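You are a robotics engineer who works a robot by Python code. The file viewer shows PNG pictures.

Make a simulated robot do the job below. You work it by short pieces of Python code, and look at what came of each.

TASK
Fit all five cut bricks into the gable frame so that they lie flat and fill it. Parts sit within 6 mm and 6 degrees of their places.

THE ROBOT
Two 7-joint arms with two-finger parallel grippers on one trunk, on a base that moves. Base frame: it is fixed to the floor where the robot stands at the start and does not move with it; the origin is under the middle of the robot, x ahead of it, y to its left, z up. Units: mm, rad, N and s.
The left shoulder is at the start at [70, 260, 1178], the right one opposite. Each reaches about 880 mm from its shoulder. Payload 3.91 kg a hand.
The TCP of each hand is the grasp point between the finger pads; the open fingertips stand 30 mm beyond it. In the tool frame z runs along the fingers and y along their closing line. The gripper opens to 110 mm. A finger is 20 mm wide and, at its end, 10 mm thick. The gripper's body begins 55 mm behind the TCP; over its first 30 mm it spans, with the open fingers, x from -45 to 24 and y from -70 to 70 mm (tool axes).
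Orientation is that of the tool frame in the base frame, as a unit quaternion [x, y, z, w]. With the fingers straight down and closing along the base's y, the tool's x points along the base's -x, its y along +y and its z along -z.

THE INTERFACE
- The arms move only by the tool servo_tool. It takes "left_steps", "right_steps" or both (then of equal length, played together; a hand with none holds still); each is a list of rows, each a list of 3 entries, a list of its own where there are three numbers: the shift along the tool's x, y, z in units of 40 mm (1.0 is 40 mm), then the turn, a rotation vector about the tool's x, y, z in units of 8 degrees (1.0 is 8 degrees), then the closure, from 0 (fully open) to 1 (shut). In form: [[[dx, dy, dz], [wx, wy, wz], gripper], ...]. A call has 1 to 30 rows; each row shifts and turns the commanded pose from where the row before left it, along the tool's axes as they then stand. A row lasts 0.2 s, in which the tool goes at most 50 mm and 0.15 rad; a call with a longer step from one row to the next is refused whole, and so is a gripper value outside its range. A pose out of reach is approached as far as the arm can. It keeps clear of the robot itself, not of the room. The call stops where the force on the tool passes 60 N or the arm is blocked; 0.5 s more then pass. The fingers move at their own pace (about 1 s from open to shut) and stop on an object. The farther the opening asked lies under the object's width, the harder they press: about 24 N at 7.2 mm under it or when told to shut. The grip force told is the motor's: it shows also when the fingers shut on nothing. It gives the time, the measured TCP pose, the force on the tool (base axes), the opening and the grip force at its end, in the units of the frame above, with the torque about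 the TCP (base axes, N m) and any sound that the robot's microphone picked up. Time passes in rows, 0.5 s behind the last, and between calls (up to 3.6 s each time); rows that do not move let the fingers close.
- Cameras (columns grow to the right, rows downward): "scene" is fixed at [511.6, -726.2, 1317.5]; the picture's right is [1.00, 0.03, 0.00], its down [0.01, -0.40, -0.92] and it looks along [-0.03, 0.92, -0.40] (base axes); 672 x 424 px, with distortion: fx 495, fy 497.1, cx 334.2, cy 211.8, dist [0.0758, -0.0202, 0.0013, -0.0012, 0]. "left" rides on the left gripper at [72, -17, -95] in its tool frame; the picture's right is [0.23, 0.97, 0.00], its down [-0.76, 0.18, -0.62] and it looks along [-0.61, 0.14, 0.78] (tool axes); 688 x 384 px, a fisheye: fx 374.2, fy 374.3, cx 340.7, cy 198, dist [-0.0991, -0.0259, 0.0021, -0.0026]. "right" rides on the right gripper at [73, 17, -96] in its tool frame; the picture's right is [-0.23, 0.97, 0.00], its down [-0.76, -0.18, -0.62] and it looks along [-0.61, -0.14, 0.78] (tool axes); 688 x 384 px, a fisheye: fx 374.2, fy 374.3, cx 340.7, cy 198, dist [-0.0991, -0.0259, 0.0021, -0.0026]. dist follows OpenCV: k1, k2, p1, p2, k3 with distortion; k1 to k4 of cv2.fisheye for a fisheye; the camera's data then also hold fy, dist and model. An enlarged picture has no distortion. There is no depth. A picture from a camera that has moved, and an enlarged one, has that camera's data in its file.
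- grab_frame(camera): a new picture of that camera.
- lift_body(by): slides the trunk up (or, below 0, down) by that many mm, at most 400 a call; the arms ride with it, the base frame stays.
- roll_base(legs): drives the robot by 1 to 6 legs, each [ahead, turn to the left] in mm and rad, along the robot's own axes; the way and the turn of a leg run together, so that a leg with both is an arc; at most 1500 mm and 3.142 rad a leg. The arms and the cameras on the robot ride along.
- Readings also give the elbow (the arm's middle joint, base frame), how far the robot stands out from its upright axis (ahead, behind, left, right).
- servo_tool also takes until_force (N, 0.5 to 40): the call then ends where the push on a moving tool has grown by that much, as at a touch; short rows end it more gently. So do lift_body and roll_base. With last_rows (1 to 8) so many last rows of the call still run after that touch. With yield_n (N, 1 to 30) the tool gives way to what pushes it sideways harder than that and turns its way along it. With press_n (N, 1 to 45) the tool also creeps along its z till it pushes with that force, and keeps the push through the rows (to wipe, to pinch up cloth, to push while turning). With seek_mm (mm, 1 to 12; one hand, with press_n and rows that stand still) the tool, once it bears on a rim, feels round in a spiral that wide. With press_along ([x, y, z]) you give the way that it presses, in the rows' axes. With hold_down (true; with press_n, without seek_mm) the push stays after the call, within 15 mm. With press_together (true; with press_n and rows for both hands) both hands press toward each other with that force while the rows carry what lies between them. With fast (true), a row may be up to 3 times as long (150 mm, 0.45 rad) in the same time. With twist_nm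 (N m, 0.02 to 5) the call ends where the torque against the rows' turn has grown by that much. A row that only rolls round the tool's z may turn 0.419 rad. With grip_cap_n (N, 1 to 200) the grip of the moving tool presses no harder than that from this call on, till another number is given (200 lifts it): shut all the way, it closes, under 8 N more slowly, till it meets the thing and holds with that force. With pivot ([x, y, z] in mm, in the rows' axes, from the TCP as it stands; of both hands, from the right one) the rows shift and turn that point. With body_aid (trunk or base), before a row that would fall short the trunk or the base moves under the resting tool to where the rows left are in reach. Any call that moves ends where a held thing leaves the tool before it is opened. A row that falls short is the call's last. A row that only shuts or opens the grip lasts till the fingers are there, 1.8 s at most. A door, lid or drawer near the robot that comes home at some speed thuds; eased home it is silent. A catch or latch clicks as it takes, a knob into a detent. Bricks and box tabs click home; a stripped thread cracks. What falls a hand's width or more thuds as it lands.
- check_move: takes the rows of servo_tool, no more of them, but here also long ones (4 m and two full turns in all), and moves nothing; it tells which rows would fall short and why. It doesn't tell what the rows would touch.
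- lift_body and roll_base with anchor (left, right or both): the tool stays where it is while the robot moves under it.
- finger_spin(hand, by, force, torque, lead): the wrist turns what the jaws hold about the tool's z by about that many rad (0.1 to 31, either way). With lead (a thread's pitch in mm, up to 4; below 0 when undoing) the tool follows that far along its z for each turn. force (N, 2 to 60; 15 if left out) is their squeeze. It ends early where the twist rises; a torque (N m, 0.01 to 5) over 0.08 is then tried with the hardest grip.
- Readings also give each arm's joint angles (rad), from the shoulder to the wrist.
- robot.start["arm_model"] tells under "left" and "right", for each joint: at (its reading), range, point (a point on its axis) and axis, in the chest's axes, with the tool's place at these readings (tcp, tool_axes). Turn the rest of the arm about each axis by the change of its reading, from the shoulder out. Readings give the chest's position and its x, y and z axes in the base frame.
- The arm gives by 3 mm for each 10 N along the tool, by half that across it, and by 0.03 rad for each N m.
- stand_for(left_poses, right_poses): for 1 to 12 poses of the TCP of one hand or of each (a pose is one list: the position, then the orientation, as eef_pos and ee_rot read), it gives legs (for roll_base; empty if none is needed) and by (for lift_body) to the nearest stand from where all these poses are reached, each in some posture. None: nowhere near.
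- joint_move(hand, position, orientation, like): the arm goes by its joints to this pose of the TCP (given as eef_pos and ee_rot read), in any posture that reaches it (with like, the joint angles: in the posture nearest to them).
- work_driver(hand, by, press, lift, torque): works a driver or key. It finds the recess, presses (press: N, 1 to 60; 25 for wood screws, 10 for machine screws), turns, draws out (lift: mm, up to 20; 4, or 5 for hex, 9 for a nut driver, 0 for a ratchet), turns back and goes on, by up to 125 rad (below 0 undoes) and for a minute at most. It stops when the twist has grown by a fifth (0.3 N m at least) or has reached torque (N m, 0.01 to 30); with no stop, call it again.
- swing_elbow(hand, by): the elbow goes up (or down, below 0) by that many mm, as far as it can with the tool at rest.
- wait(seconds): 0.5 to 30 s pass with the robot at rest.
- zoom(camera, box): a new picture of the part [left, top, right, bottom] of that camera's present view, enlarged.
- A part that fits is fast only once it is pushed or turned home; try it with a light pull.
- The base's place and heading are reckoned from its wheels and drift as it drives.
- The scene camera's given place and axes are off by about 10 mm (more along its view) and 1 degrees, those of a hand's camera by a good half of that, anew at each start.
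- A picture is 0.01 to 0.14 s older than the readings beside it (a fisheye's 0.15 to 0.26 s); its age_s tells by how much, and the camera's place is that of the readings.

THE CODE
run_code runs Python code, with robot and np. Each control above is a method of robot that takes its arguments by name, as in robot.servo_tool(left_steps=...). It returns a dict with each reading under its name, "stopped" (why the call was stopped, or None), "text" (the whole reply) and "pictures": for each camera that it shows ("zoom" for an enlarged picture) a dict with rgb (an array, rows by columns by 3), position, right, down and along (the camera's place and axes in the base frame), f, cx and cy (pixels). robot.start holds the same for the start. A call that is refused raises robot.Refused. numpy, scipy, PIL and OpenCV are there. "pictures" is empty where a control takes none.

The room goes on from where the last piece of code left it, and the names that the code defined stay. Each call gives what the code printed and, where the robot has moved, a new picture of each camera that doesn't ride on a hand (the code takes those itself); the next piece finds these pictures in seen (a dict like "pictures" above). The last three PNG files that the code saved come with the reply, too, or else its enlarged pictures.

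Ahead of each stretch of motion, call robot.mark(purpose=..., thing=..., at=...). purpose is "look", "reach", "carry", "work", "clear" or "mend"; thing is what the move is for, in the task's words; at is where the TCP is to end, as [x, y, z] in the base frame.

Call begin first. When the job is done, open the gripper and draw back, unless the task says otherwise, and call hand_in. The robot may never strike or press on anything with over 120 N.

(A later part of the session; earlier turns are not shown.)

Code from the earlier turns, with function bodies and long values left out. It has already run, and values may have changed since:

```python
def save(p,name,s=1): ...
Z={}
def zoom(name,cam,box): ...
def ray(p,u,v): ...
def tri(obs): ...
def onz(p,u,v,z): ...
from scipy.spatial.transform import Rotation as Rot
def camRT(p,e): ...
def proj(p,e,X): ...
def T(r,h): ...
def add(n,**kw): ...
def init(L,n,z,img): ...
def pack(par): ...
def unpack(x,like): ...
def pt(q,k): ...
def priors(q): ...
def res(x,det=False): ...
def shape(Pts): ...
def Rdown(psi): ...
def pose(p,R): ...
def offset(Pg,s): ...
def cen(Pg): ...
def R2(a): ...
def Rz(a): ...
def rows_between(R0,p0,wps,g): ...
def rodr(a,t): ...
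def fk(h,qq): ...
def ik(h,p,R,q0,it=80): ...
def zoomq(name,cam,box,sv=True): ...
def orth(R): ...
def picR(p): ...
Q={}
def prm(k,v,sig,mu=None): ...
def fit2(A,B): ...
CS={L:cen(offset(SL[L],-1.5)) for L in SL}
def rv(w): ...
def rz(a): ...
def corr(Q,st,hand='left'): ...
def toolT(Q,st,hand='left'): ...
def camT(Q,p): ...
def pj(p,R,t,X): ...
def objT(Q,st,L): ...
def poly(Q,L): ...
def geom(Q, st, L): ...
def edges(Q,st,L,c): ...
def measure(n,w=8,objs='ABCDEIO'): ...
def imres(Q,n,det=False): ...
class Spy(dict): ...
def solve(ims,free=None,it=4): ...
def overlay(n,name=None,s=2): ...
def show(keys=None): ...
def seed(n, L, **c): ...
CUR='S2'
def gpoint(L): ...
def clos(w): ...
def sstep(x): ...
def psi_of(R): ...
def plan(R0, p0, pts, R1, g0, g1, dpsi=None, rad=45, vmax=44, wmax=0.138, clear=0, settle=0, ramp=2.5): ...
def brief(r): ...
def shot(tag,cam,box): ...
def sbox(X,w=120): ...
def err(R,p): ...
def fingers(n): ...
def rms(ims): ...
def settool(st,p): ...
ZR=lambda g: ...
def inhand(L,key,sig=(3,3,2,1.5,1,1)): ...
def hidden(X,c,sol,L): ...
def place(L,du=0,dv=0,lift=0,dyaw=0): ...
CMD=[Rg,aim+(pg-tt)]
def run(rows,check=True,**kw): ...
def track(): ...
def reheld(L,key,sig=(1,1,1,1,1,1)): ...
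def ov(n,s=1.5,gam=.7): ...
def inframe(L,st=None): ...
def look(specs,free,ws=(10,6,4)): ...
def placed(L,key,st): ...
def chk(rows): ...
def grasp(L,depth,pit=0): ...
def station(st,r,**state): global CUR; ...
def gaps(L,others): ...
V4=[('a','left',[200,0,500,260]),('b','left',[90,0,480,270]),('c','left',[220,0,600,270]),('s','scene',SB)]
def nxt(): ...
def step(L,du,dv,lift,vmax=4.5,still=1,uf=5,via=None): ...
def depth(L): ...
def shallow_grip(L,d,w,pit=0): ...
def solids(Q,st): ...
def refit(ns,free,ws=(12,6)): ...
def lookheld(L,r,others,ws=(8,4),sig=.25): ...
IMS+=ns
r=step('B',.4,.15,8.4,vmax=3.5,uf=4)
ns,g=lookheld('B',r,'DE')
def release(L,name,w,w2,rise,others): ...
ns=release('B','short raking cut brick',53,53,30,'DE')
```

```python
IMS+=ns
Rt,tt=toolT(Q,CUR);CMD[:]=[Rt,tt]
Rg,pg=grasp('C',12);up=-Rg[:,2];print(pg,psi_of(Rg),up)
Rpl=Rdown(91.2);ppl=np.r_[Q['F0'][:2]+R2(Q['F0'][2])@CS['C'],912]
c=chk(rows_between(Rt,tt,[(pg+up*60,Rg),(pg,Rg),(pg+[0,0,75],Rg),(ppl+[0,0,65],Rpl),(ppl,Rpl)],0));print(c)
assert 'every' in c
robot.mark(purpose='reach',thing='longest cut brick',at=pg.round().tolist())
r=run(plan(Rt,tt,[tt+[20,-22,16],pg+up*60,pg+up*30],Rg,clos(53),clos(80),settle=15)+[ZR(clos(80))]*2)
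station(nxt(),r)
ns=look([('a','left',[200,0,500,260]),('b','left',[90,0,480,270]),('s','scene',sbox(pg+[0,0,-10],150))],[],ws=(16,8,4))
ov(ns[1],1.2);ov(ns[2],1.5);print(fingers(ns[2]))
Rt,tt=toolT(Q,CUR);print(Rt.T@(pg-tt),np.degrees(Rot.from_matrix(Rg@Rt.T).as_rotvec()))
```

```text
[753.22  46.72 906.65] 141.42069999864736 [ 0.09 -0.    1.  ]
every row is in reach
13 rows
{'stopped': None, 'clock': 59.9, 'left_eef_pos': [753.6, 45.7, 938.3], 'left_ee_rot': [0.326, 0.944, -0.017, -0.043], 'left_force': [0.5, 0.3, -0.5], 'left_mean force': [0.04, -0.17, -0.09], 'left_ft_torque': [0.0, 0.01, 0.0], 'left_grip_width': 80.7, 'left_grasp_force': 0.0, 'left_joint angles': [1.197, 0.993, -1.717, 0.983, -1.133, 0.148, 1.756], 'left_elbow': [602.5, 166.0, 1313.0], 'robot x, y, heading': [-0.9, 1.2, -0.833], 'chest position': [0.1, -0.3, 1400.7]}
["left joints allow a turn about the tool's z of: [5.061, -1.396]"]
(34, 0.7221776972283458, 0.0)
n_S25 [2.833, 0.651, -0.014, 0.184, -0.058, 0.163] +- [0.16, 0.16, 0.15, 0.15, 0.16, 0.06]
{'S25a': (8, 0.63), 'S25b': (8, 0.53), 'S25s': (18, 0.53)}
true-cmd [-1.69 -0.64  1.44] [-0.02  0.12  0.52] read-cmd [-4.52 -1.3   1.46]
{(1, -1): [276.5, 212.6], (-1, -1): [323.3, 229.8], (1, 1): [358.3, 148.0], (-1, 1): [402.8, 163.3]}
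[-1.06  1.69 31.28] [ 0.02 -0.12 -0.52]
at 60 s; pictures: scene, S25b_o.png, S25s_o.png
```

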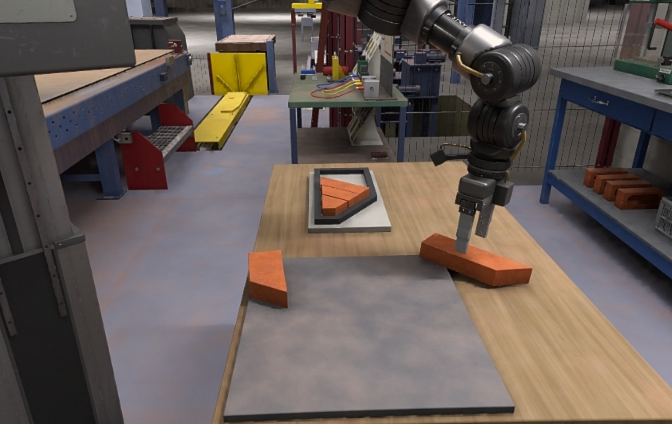

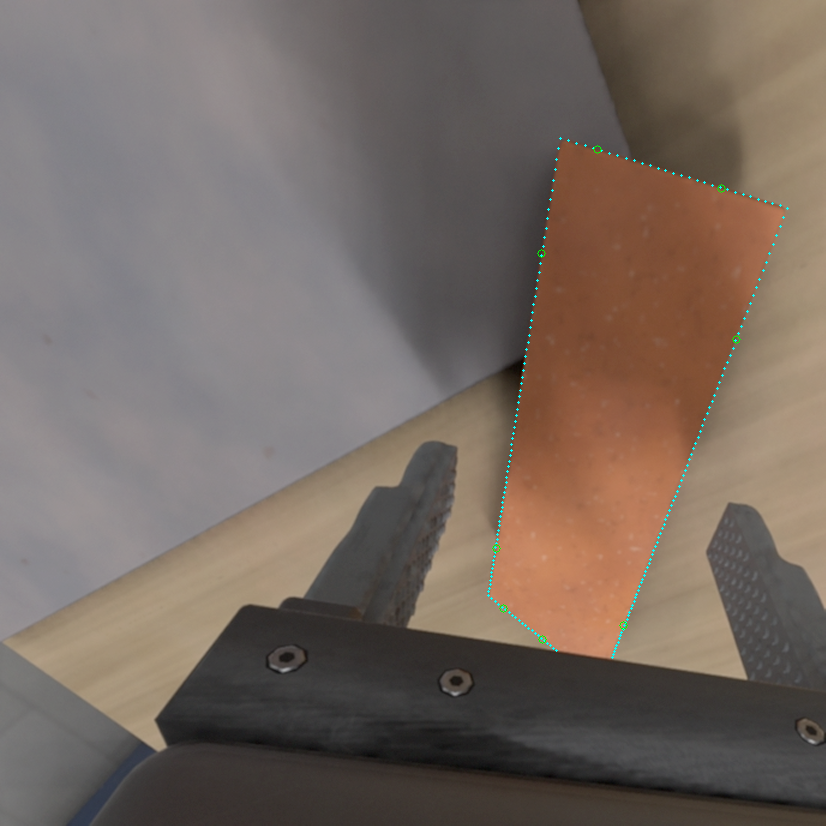

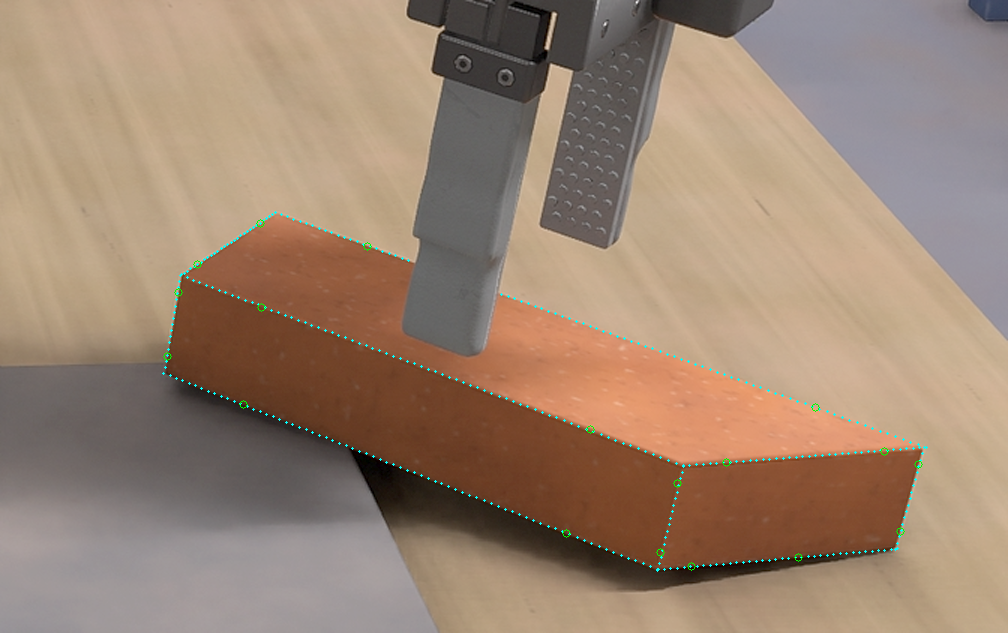

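```python
IMS+=ns;CMD[:]=[Rt,tt];prev=CUR
r=run(plan(Rt,tt,[pg],Rg,clos(80),clos(80),vmax=20)+[ZR(1.0)])
station(nxt(),r);Q['n_'+CUR]=Q['n_'+prev].copy();k='Ch'+CUR[1:];inhand('C',k)
ns=look([('a','left',[200,0,500,260]),('b','left',[90,0,480,270]),('s','scene',sbox(pg+[0,0,-20],150))],[k],ws=(18,8,4))
ov(ns[1],1.2);ov(ns[2],1.2);print(depth('C'))
```

```text
5 rows
{'stopped': None, 'clock': 62.5, 'left_eef_pos': [754.0, 47.5, 907.7], 'left_ee_rot': [0.332, 0.942, -0.017, -0.043], 'left_force': [0.3, 0.4, 0.2], 'left_ft_torque': [0.01, 0.14, -0.02], 'left_grip_width': 57.8, 'left_grasp_force': 24.5, 'left_joint angles': [1.138, 0.937, -1.728, 0.878, -1.077, 0.183, 1.707], 'left_elbow': [603.3, 151.5, 1291.8], 'robot x, y, heading': [-0.9, 1.2, -0.833], 'chest position': [-0.2, 1.1, 1402.0]}
["left joints allow a turn about the tool's z of: [5.061, -1.571]"]
(28, 0.3629919760499576, 0.0)
Ch26 [1.072, -1.094, -89.991, -19.501, -0.261, 0.074] +- [0.06, 0.06, 0.05, 0.2, 0.26, 0.15]
n_S26 [2.431, 0.593, 0.097, -0.002, -0.049, 0.025] +- [0.29, 0.74, 0.43, 0.18, 0.17, 0.14]
{'S26a': (4, 0.18), 'S26b': (6, 0.56), 'S26s': (18, 0.35)}
true-cmd [1.87 0.95 0.89] [-0.31  0.13 -0.35] read-cmd [-0.56  0.36  0.79]
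10.495153498608477
at 63 s; pictures: scene, S26b_o.png, S26s_o.png
```

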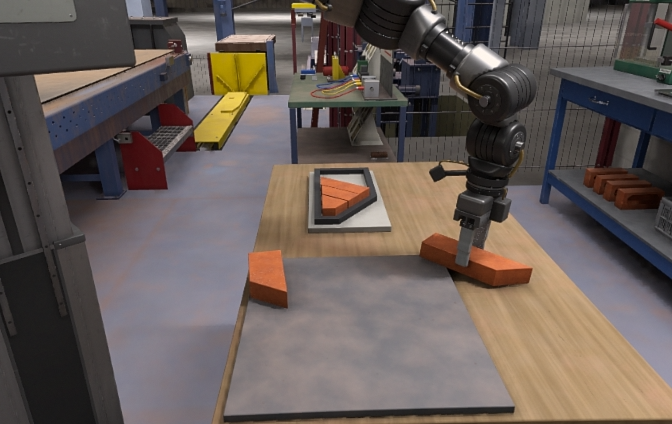

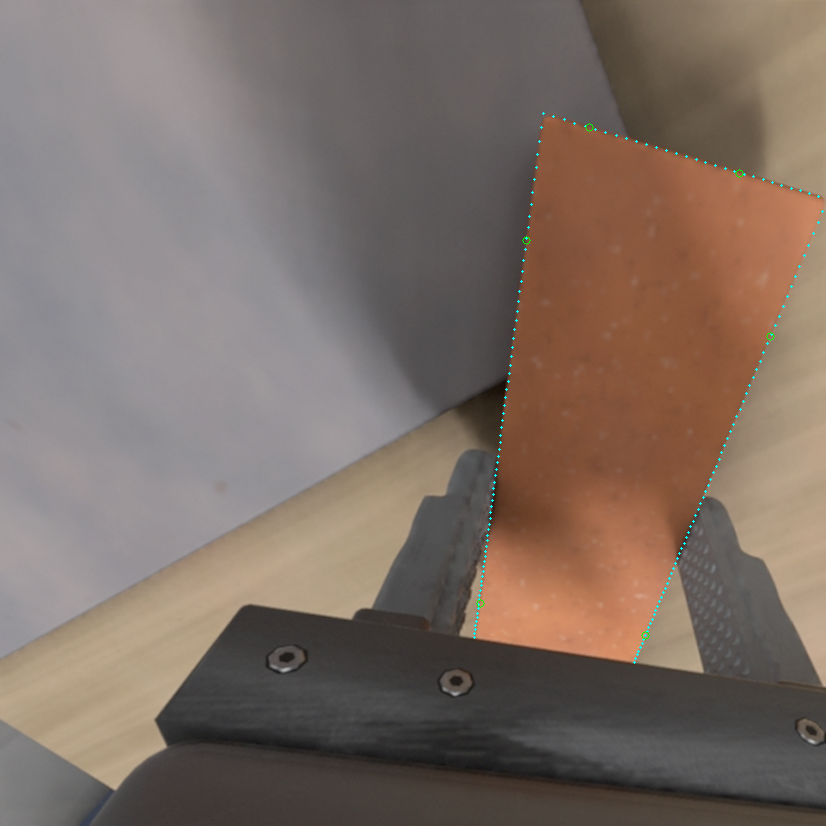

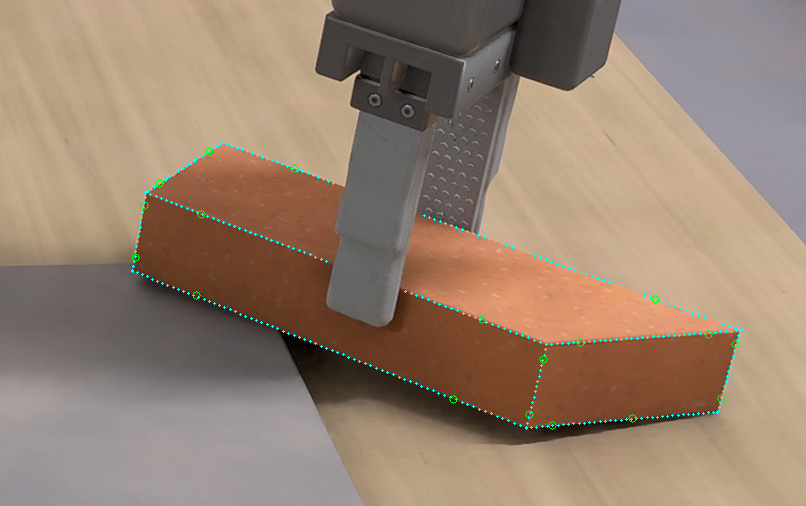

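```python
IMS+=ns
Rt,tt=toolT(Q,CUR);CMD[:]=[Rt,tt]
Rp,pp=place('C',8,1,29)
robot.mark(purpose='carry',thing='longest cut brick',at=place('C')[1].round().tolist())
r=run(plan(Rt,tt,[tt+[0,0,75],pp+[0,0,40],pp],Rp,1,1,clear=28,settle=25,vmax=40)+[ZR(1.)]*3)
ns,g=lookheld('C',r,'E',ws=(12,7,4),sig=.7)
for n in ns[1:]: ov(n,1.5)
```

```text
19 rows
{'stopped': None, 'clock': 67.2, 'left_eef_pos': [568.1, 476.0, 944.0], 'left_ee_rot': [0.699, 0.715, -0.001, -0.005], 'left_force': [1.3, 0.8, -5.4], 'left_mean force': [0.01, -0.03, -6.04], 'left_ft_torque': [0.01, -0.03, 0.01], 'left_grip_width': 57.8, 'left_grasp_force': 24.4, 'left_joint angles': [1.154, 1.861, -2.379, 1.473, -0.375, 0.206, 0.548], 'left_elbow': [449.7, 440.6, 1415.9], 'robot x, y, heading': [-0.9, 1.2, -0.833], 'chest position': [1.2, 0.5, 1401.1]}
["left joints allow a turn about the tool's z of: [3.84, -3.142]"]
(112, 0.6639670146681019, 0.044642857142857144)
Ch27 [0.923, -1.071, -89.99, -19.031, 0.982, 0.095] +- [0.04, 0.05, 0.04, 0.14, 0.27, 0.13]
n_S27 [3.656, -1.345, 0.25, 0.021, -0.392, -0.024] +- [0.14, 0.18, 0.2, 0.12, 0.11, 0.05]
{'S27a': (8, 0.37), 'S27b': (22, 0.61), 'S27c': (8, 0.19), 'S27s': (74, 0.74)}
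true-cmd [ 1.12 -1.08  0.36] [ 0.18 -0.19  0.03] read-cmd [-2.53  0.26  0.11]
C du 6.81 dv 2.14 lift 29.83 yaw 0.03 tilt [0.16 1.05]
gaps {'slope': 5.39, 'top': -0.09, 'end1': -5.37, 'E': 8.45}
at 67 s; pictures: scene, S27b_o.png, S27c_o.png, S27s_o.png
```

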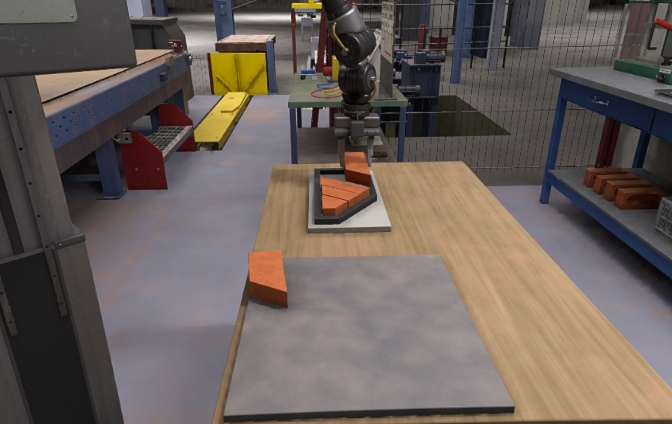

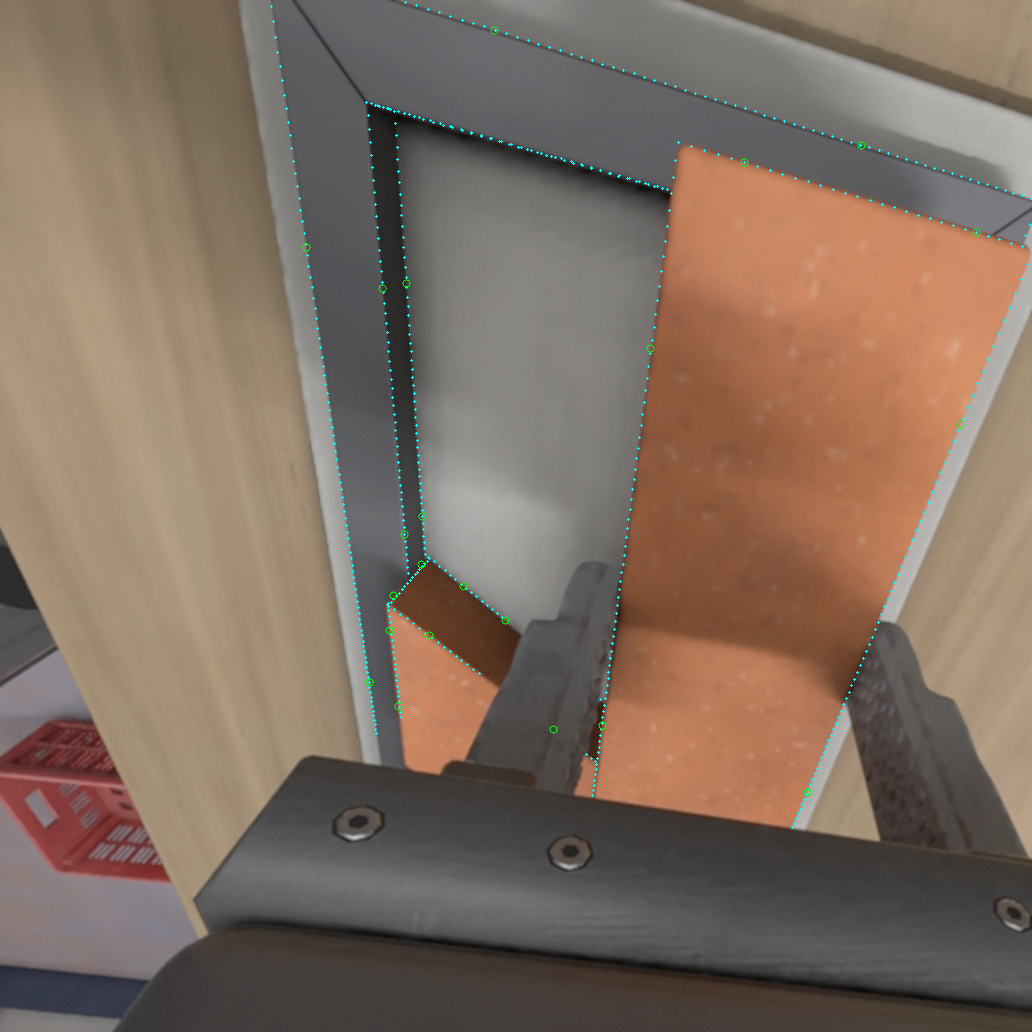

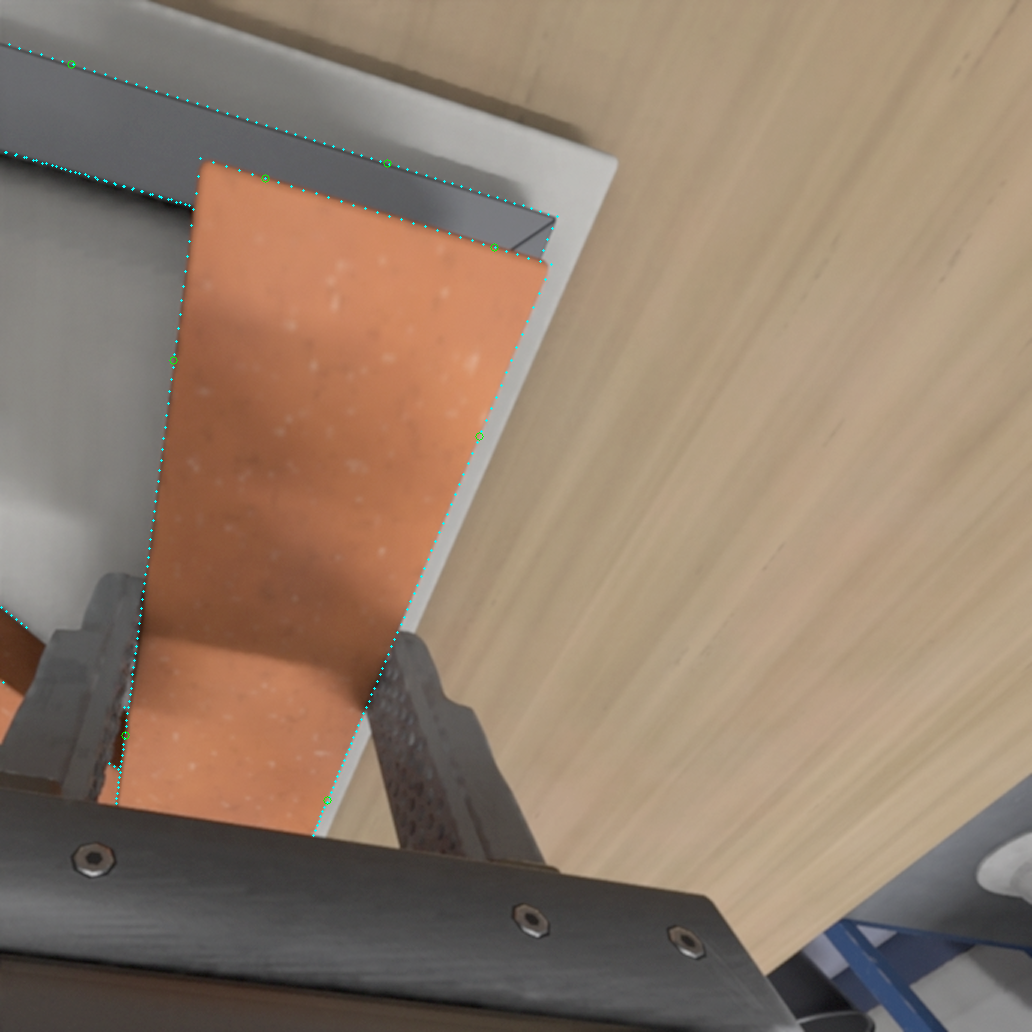

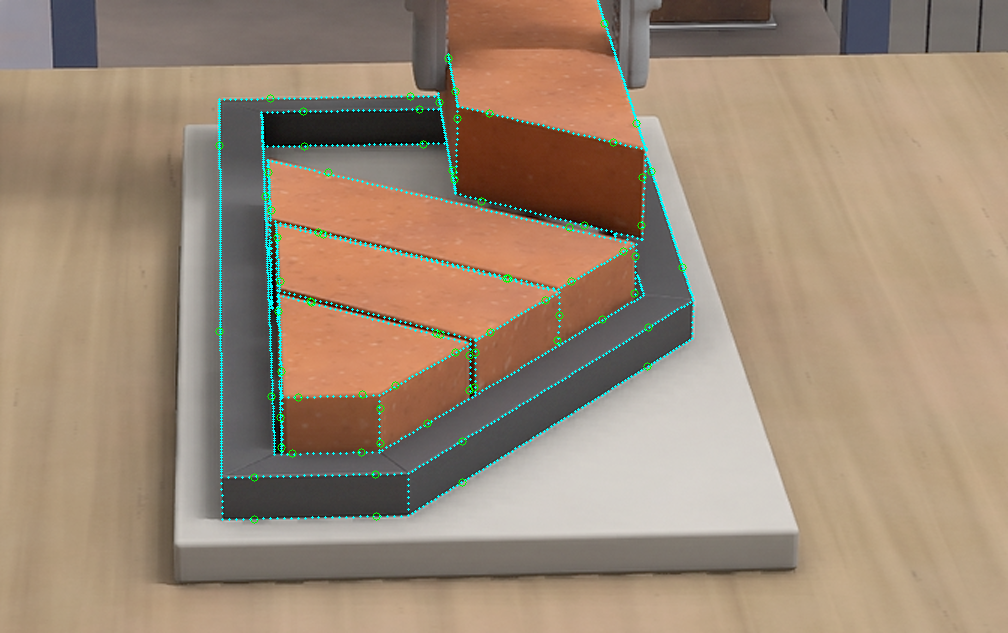

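```python
IMS+=ns
V4=[('a','left',[200,0,500,260]),('b','left',[90,0,480,270]),('c','left',[220,0,600,270]),('s','scene',[292,150,412,232])]
r=step('C',-.2,-.1,17.5)
ns,g=lookheld('C',r,'E')
if g>.9 and not r['stopped']:
    r=step('C',0,.5,-1.0,still=0,via=(-.2,-.1,10))
    ns,g=lookheld('C',r,'E')
ov(ns[1]);ov(ns[3])
```

```text
6 rows
{'stopped': None, 'clock': 68.6, 'left_eef_pos': [565.4, 470.2, 932.1], 'left_ee_rot': [0.699, 0.715, 0.005, 0.002], 'left_force': [-0.4, -0.7, -5.6], 'left_ft_torque': [0.02, 0.01, 0.02], 'left_grip_width': 57.8, 'left_grasp_force': 23.8, 'left_joint angles': [1.189, 1.84, -2.45, 1.48, -0.318, 0.176, 0.572], 'left_elbow': [454.3, 436.5, 1408.2], 'robot x, y, heading': [-0.9, 1.2, -0.833], 'chest position': [1.1, 0.5, 1401.1]}
["left joints allow a turn about the tool's z of: [3.84, -3.142]"]
(120, 0.7209654648110064, 0.058333333333333334)
Ch28 [0.939, -1.105, -89.952, -19.187, 0.692, 0.035] +- [0.04, 0.04, 0.04, 0.1, 0.18, 0.09]
n_S28 [3.981, -0.911, 0.749, -0.185, 0.129, -0.029] +- [0.12, 0.1, 0.08, 0.07, 0.08, 0.03]
{'S28a': (10, 0.98), 'S28b': (24, 0.7), 'S28c': (10, 0.21), 'S28s': (76, 0.8)}
true-cmd [0.45 1.33 0.86] [-0.02  0.69  0.08] read-cmd [-3.53  2.24  0.11]
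C du 1.13 dv 0.18 lift 18.19 yaw 0.12 tilt [0.05 0.4 ]
gaps {'slope': 3.12, 'top': 1.35, 'end1': 0.32, 'E': 2.96}
at 69 s; pictures: scene, S28b_o.png, S28s_o.png
```

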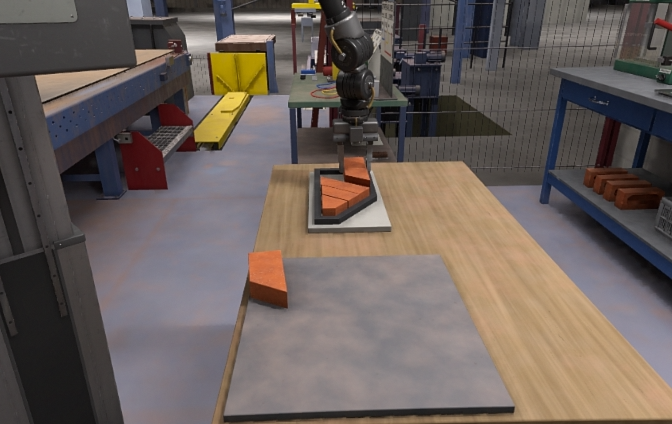

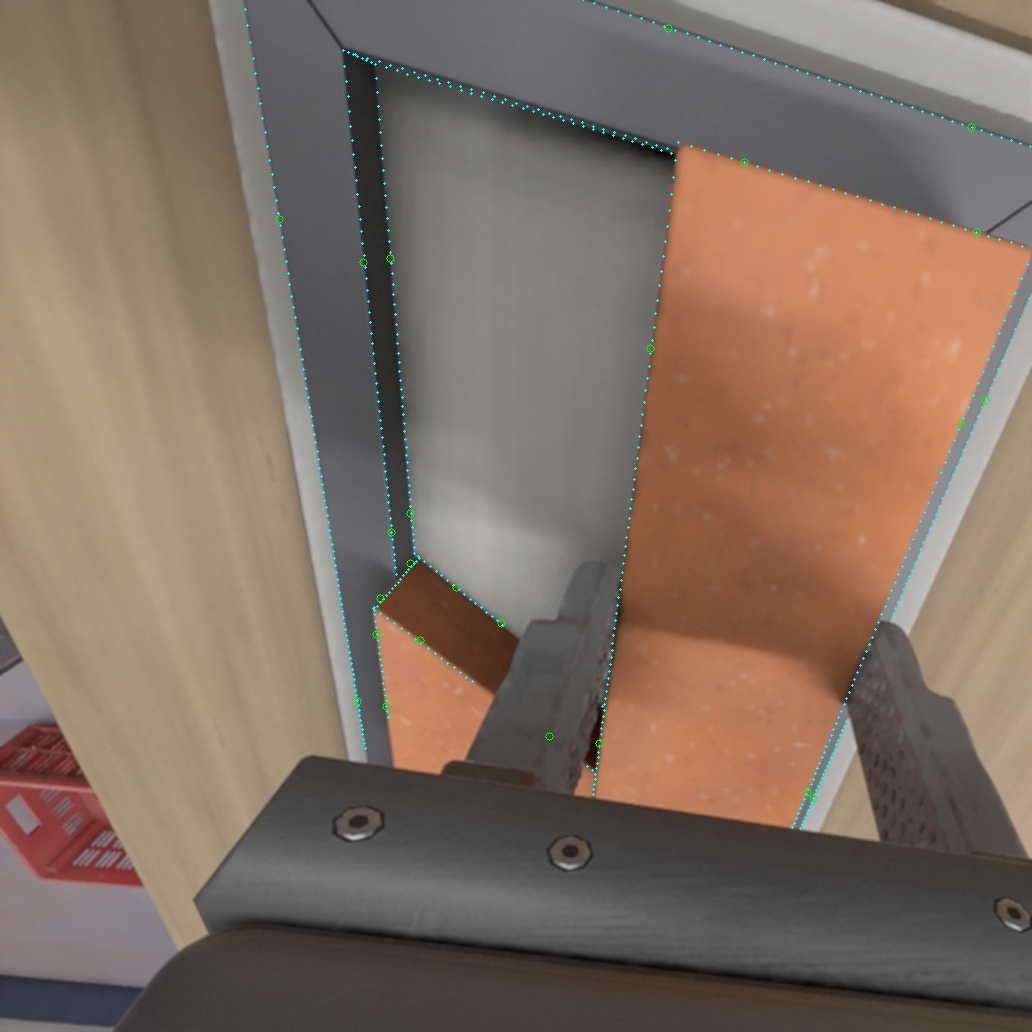

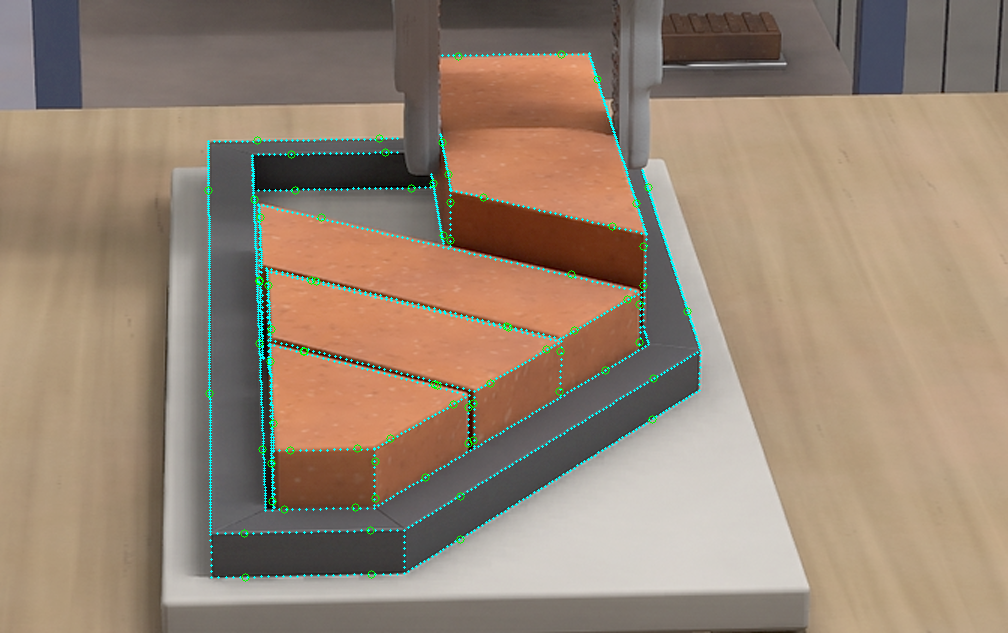

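```python
r=step('C',-.4,.4,-1.0,still=0,via=(-.6,0,15.8),vmax=3.5)
ns,g=lookheld('C',r,'E')
ov(ns[1]);ov(ns[3])
```

```text
7 rows
{'stopped': "stopped in row 7 (left hand): the force on the tool changed by as much as was asked; the commanded pose now lies on the row's line, as far along as the tool got", 'clock': 70.9, 'left_eef_pos': [567.1, 469.2, 914.1], 'left_ee_rot': [0.701, 0.713, 0.007, 0.005], 'left_force': [-1.3, -0.2, -6.7], 'left_ft_torque': [-0.02, 0.1, 0.05], 'left_grip_width': 57.8, 'left_grasp_force': 24.1, 'left_joint angles': [1.138, 1.749, -2.557, 1.447, -0.15, 0.185, 0.67], 'left_elbow': [476.7, 418.7, 1398.2], 'robot x, y, heading': [-0.9, 1.2, -0.833], 'chest position': [1.1, 0.5, 1402.1]}
["left joints allow a turn about the tool's z of: [3.84, -2.269]", "stopped in row 7 (left hand): the force on the tool changed by as much as was asked; the commanded pose now lies on the row's line, as far along as the tool got"]
(110, 0.7504745397256427, 0.07272727272727272)
Ch29 [1.154, -1.151, -89.865, -19.115, 0.816, -0.435] +- [0.04, 0.07, 0.05, 0.12, 0.2, 0.1]
n_S29 [2.27, -0.961, 0.515, 0.015, 0.106, 0.175] +- [0.13, 0.08, 0.09, 0.07, 0.11, 0.04]
{'S29a': (6, 1.07), 'S29b': (22, 0.8), 'S29c': (10, 0.73), 'S29s': (72, 0.83)}
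true-cmd [ 0.54 -1.05  1.7 ] [ 0.14 -0.01  0.18] read-cmd [-1.73 -0.09  1.19]
C du -1.20 dv 0.96 lift 0.78 yaw 0.27 tilt [0.61 0.11]
gaps {'slope': 1.0, 'top': 0.15, 'end1': 2.29, 'E': 1.93}
at 71 s; pictures: scene, S29b_o.png, S29s_o.png
```

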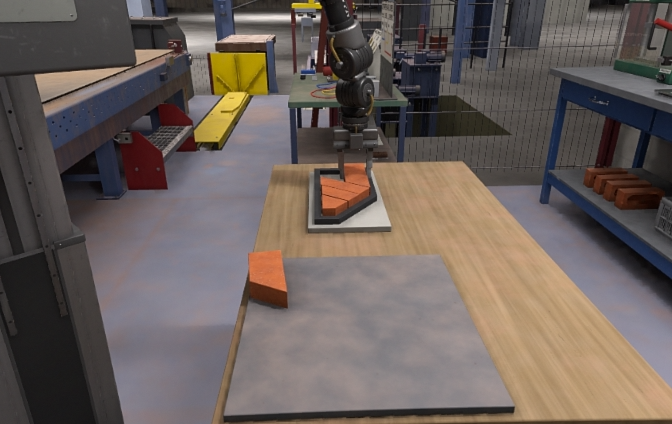

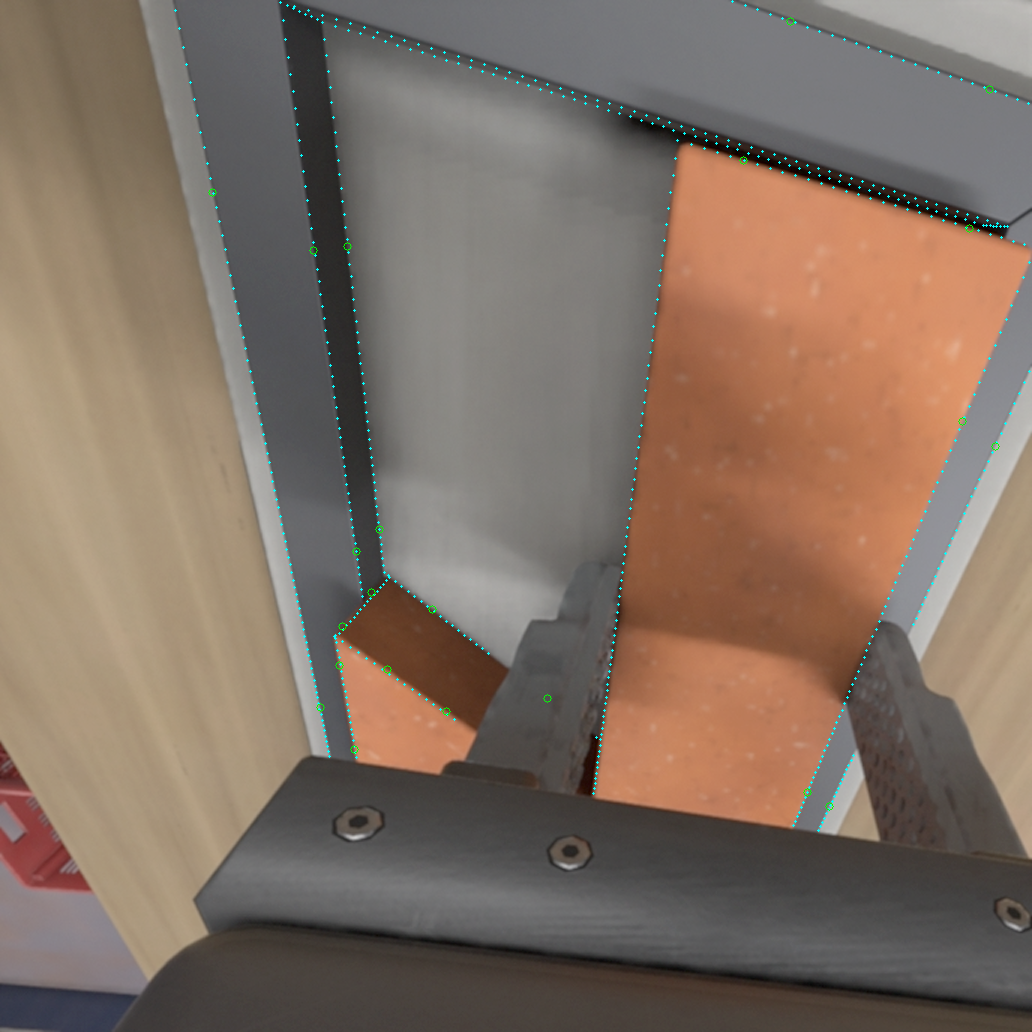

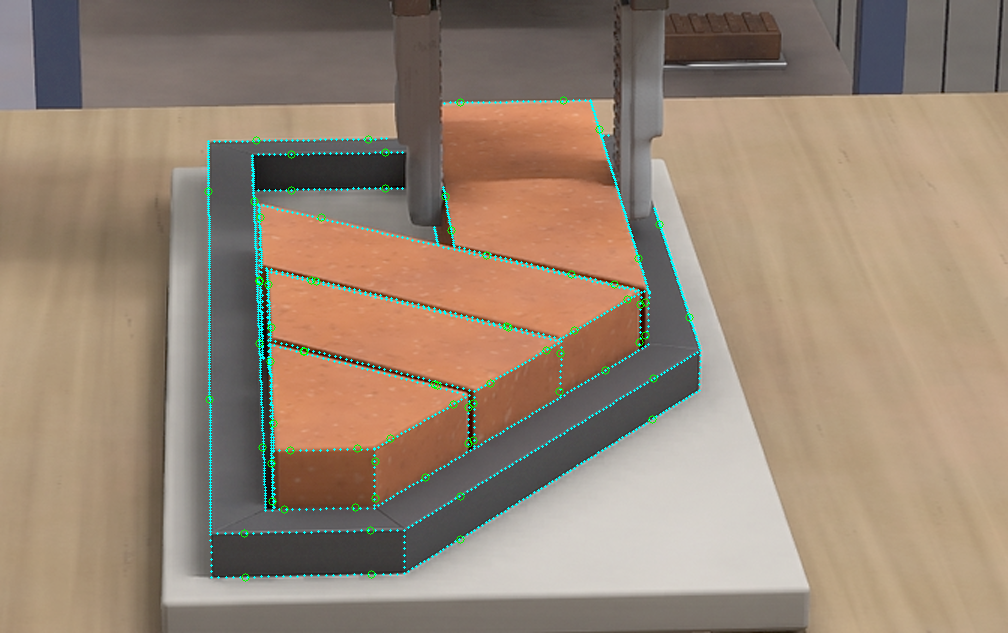

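```python
ns=release('C','longest cut brick',78,78,38,'E');IMS+=ns
ov(ns[3])
Rt,tt=toolT(Q,CUR);CMD[:]=[Rt,tt]
Rg,pg=grasp('A',7);print(pg,psi_of(Rg))
ppl=np.r_[Q['F0'][:2]+R2(Q['F0'][2])@CS['A'],924]
c=chk(rows_between(Rt,tt,[(pg+[0,0,50],Rg),(pg,Rg),(pg+[0,0,65],Rg),(np.array([490,200,982.]),Rdown(95)),(ppl+[0,0,58],Rpl),(ppl,Rpl)],0));print(c)
assert 'every' in c
robot.mark(purpose='reach',thing='last cut brick',at=pg.round().tolist())
r=run(plan(Rt,tt,[tt+[-8,-30,14],pg+[0,0,50],pg+[0,0,22]],Rg,clos(78),clos(78),settle=15)+[ZR(clos(78))]*3)
station(nxt(),r)
ns=look([('a','left',[200,0,500,260]),('b','left',[90,0,480,270]),('s','scene',sbox(pg+[0,0,-15],140))],[],ws=(16,8,4))
ov(ns[1],1.2);ov(ns[2],1.5);print(fingers(ns[2]))
Rt,tt=toolT(Q,CUR);print(Rt.T@(pg-tt),np.degrees(Rot.from_matrix(Rg@Rt.T).as_rotvec()))
```

```text
4 rows
{'stopped': None, 'clock': 72.4, 'left_eef_pos': [562.6, 468.4, 952.5], 'left_ee_rot': [0.7, 0.714, 0.009, 0.008], 'left_force': [-0.6, 0.6, 0.2], 'left_ft_torque': [0.02, 0.04, -0.01], 'left_grip_width': 78.1, 'left_grasp_force': 0.0, 'left_joint angles': [1.019, 1.857, -2.314, 1.539, -0.278, 0.164, 0.599], 'left_elbow': [456.2, 432.2, 1431.6], 'robot x, y, heading': [-0.9, 1.2, -0.833], 'chest position': [1.4, -0.5, 1404.3]}
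["left joints allow a turn about the tool's z of: [3.84, -2.967]"]
(128, 0.6344497436903185, 0.0390625)
Cp [570.804, 469.534, 1.049] +- [0.07, 0.07, 0.04]
Ep30 [532.232, 385.979, 1.149] +- [0.1, 0.12, 0.11]
n_S30 [2.434, -0.191, 1.032, 0.226, -0.258, 0.088] +- [0.17, 0.12, 0.08, 0.07, 0.1, 0.03]
{'S30a': (16, 0.46), 'S30b': (24, 0.3), 'S30c': (14, 0.27), 'S30s': (74, 0.78)}
true-cmd [-4.34 -0.04  0.75] [ 0.15 -0.86 -0.12] read-cmd [-6.77  0.15 -0.28]
C du -1.05 dv 1.23 lift 0.00 yaw -0.10 tilt [0. 0.]
E du 1.70 dv -0.78 lift 0.00 yaw 0.00 tilt [0. 0.]
gaps {'slope': 1.04, 'top': 0.16, 'end1': 2.54, 'E': 1.24}
[390.17  -5.95 915.11] 98.84007346457331
every row is in reach
17 rows
{'stopped': None, 'clock': 76.1, 'left_eef_pos': [388.7, -4.4, 940.7], 'left_ee_rot': [0.652, 0.758, -0.005, 0.001], 'left_force': [0.1, -0.5, -0.1], 'left_mean force': [-0.32, -0.35, -0.37], 'left_ft_torque': [-0.01, 0.03, 0.01], 'left_grip_width': 78.1, 'left_grasp_force': 0.2, 'left_joint angles': [1.169, 0.784, -2.03, 2.346, -1.187, -0.717, 2.464], 'left_elbow': [596.3, 101.0, 1274.1], 'robot x, y, heading': [-0.9, 1.2, -0.833], 'chest position': [0.4, 0.2, 1398.0]}
["left joints allow a turn about the tool's z of: [5.411, -0.524]"]
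(40, 0.47798100190612886, 0.05)
n_S31 [2.236, -1.411, 0.605, 0.045, 0.039, 0.027] +- [0.16, 0.11, 0.16, 0.11, 0.17, 0.06]
{'S31a': (12, 0.66), 'S31b': (12, 0.45), 'S31s': (16, 0.73)}
true-cmd [-2.07  1.28  2.37] [-0.35  0.47 -0.21] read-cmd [-4.3   2.69  1.76]
{(1, -1): [215.2, 185.8], (-1, -1): [215.0, 212.2], (1, 1): [441.6, 168.5], (-1, 1): [446.2, 194.1]}
[-1.46  2.07 24.36] [ 0.35 -0.47  0.21]
at 76 s; pictures: scene, S30s_o.png, S31b_o.png, S31s_o.png
```

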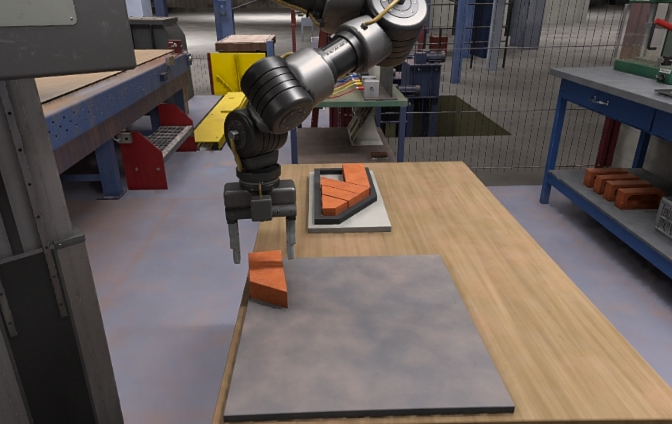

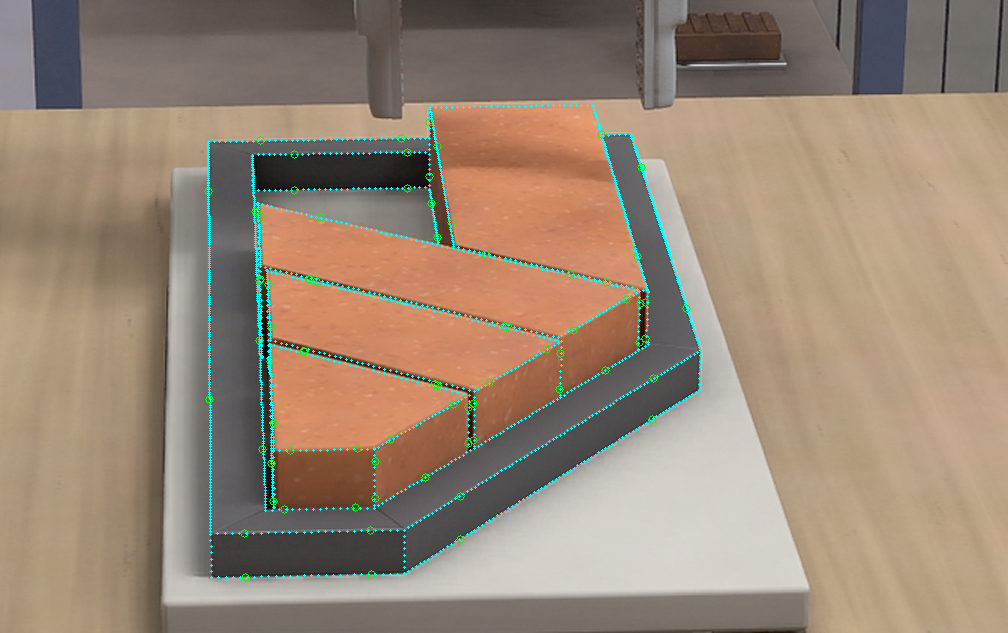

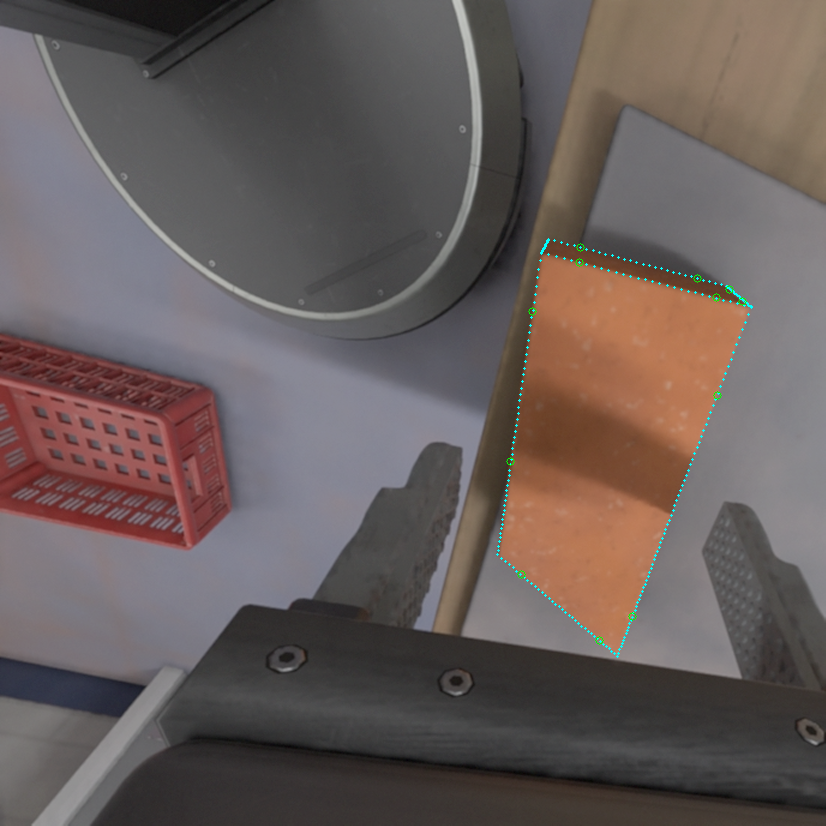

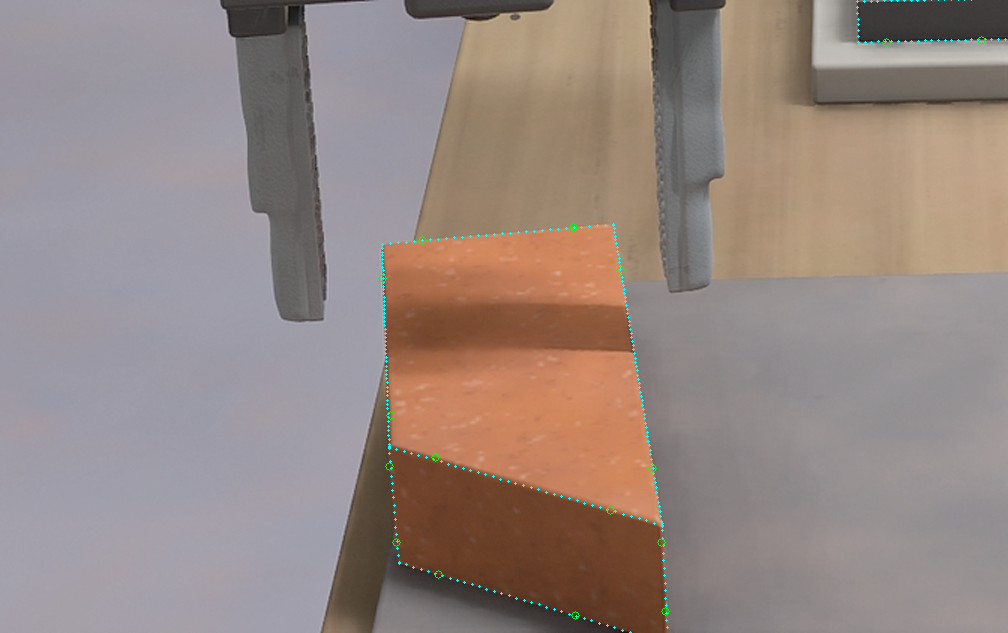

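```python
IMS+=ns
def shallow_grip(L,d,w,pit=0):
    Rg,pg=grasp(L,d,pit);Rt,tt=toolT(Q,CUR);CMD[:]=[Rt,tt];prev=CUR
    V=[('a','left',[200,0,500,260]),('b','left',[90,0,480,270]),('s','scene',sbox(pg+[0,0,-25],140))]
    r=run(plan(Rt,tt,[pg],Rg,clos(w),clos(w),vmax=14)+[ZR(clos(w))]*2)
    station(nxt(),r);Q['n_'+CUR]=Q['n_'+prev].copy();ns=look(V,[],ws=(10,4));dd=depth(L);print('depth',dd)
    rows=[]
    if not(d-1<dd<d+1.3): rows=[[[0,0,(d-dd)/40],[0,0,0],clos(w)]]
    prev=CUR;r=run(rows+[ZR(1.)],check=False)
    station(nxt(),r);Q['n_'+CUR]=Q['n_'+prev].copy();k=L+'h'+CUR[1:];inhand(L,k);ns=look(V,[k],ws=(16,8,4));print('depth',depth(L));return ns
ns=shallow_grip('A',7,78)
ov(ns[1],1.2);ov(ns[2])
```

```text
6 rows
{'stopped': None, 'clock': 77.4, 'left_eef_pos': [390.9, -6.4, 915.8], 'left_ee_rot': [0.652, 0.758, 0.0, 0.001], 'left_force': [0.7, -0.4, 0.4], 'left_mean force': [0.01, -0.39, 0.22], 'left_ft_torque': [0.03, 0.01, 0.0], 'left_grip_width': 78.1, 'left_grasp_force': 0.0, 'left_joint angles': [1.11, 0.785, -2.018, 2.262, -1.131, -0.737, 2.365], 'left_elbow': [593.2, 104.2, 1256.1], 'robot x, y, heading': [-0.9, 1.2, -0.833], 'chest position': [0.5, 0.4, 1398.0]}
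["left joints allow a turn about the tool's z of: [5.236, -0.524]"]
(40, 0.6502831753259228, 0.075)
n_S32 [1.437, -0.092, 0.823, 0.177, 0.089, -0.021] +- [0.1, 0.07, 0.11, 0.1, 0.17, 0.06]
{'S32a': (14, 0.78), 'S32b': (12, 0.65), 'S32s': (14, 0.77)}
true-cmd [1.47 0.54 0.39] [-0.03  0.01 -0.19] read-cmd [ 0.03  0.63 -0.43]
depth 6.606596011737793
1 rows
{'stopped': None, 'clock': 78.9, 'left_eef_pos': [389.9, -6.4, 915.5], 'left_ee_rot': [0.652, 0.758, 0.0, 0.002], 'left_force': [-1.0, 0.4, 0.2], 'left_mean force': [-0.29, 0.1, 0.29], 'left_ft_torque': [0.1, -0.02, 0.1], 'left_grip_width': 57.9, 'left_grasp_force': 23.6, 'left_joint angles': [1.11, 0.782, -2.018, 2.262, -1.134, -0.738, 2.37], 'left_elbow': [591.9, 104.5, 1261.0], 'robot x, y, heading': [-0.9, 1.2, -0.833], 'chest position': [0.5, 0.3, 1398.0]}
["left joints allow a turn about the tool's z of: [5.236, -0.524]"]
(40, 0.5456801256083637, 0.05)
Ah33 [-0.018, -1.613, -89.876, -23.219, 0.073, -0.029] +- [0.05, 0.05, 0.06, 0.11, 0.23, 0.11]
n_S33 [3.981, -0.33, 0.177, 0.014, 0.121, 0.061] +- [0.19, 1.14, 0.69, 0.13, 0.18, 0.1]
{'S33a': (14, 0.73), 'S33b': (12, 0.43), 'S33s': (14, 1.0)}
true-cmd [0.65 0.43 0.22] [-0.07 -0.02 -0.08] read-cmd [-3.33  0.76  0.05]
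depth 6.783011271418979
at 79 s; pictures: scene, S33b_o.png, S33s_o.png
```

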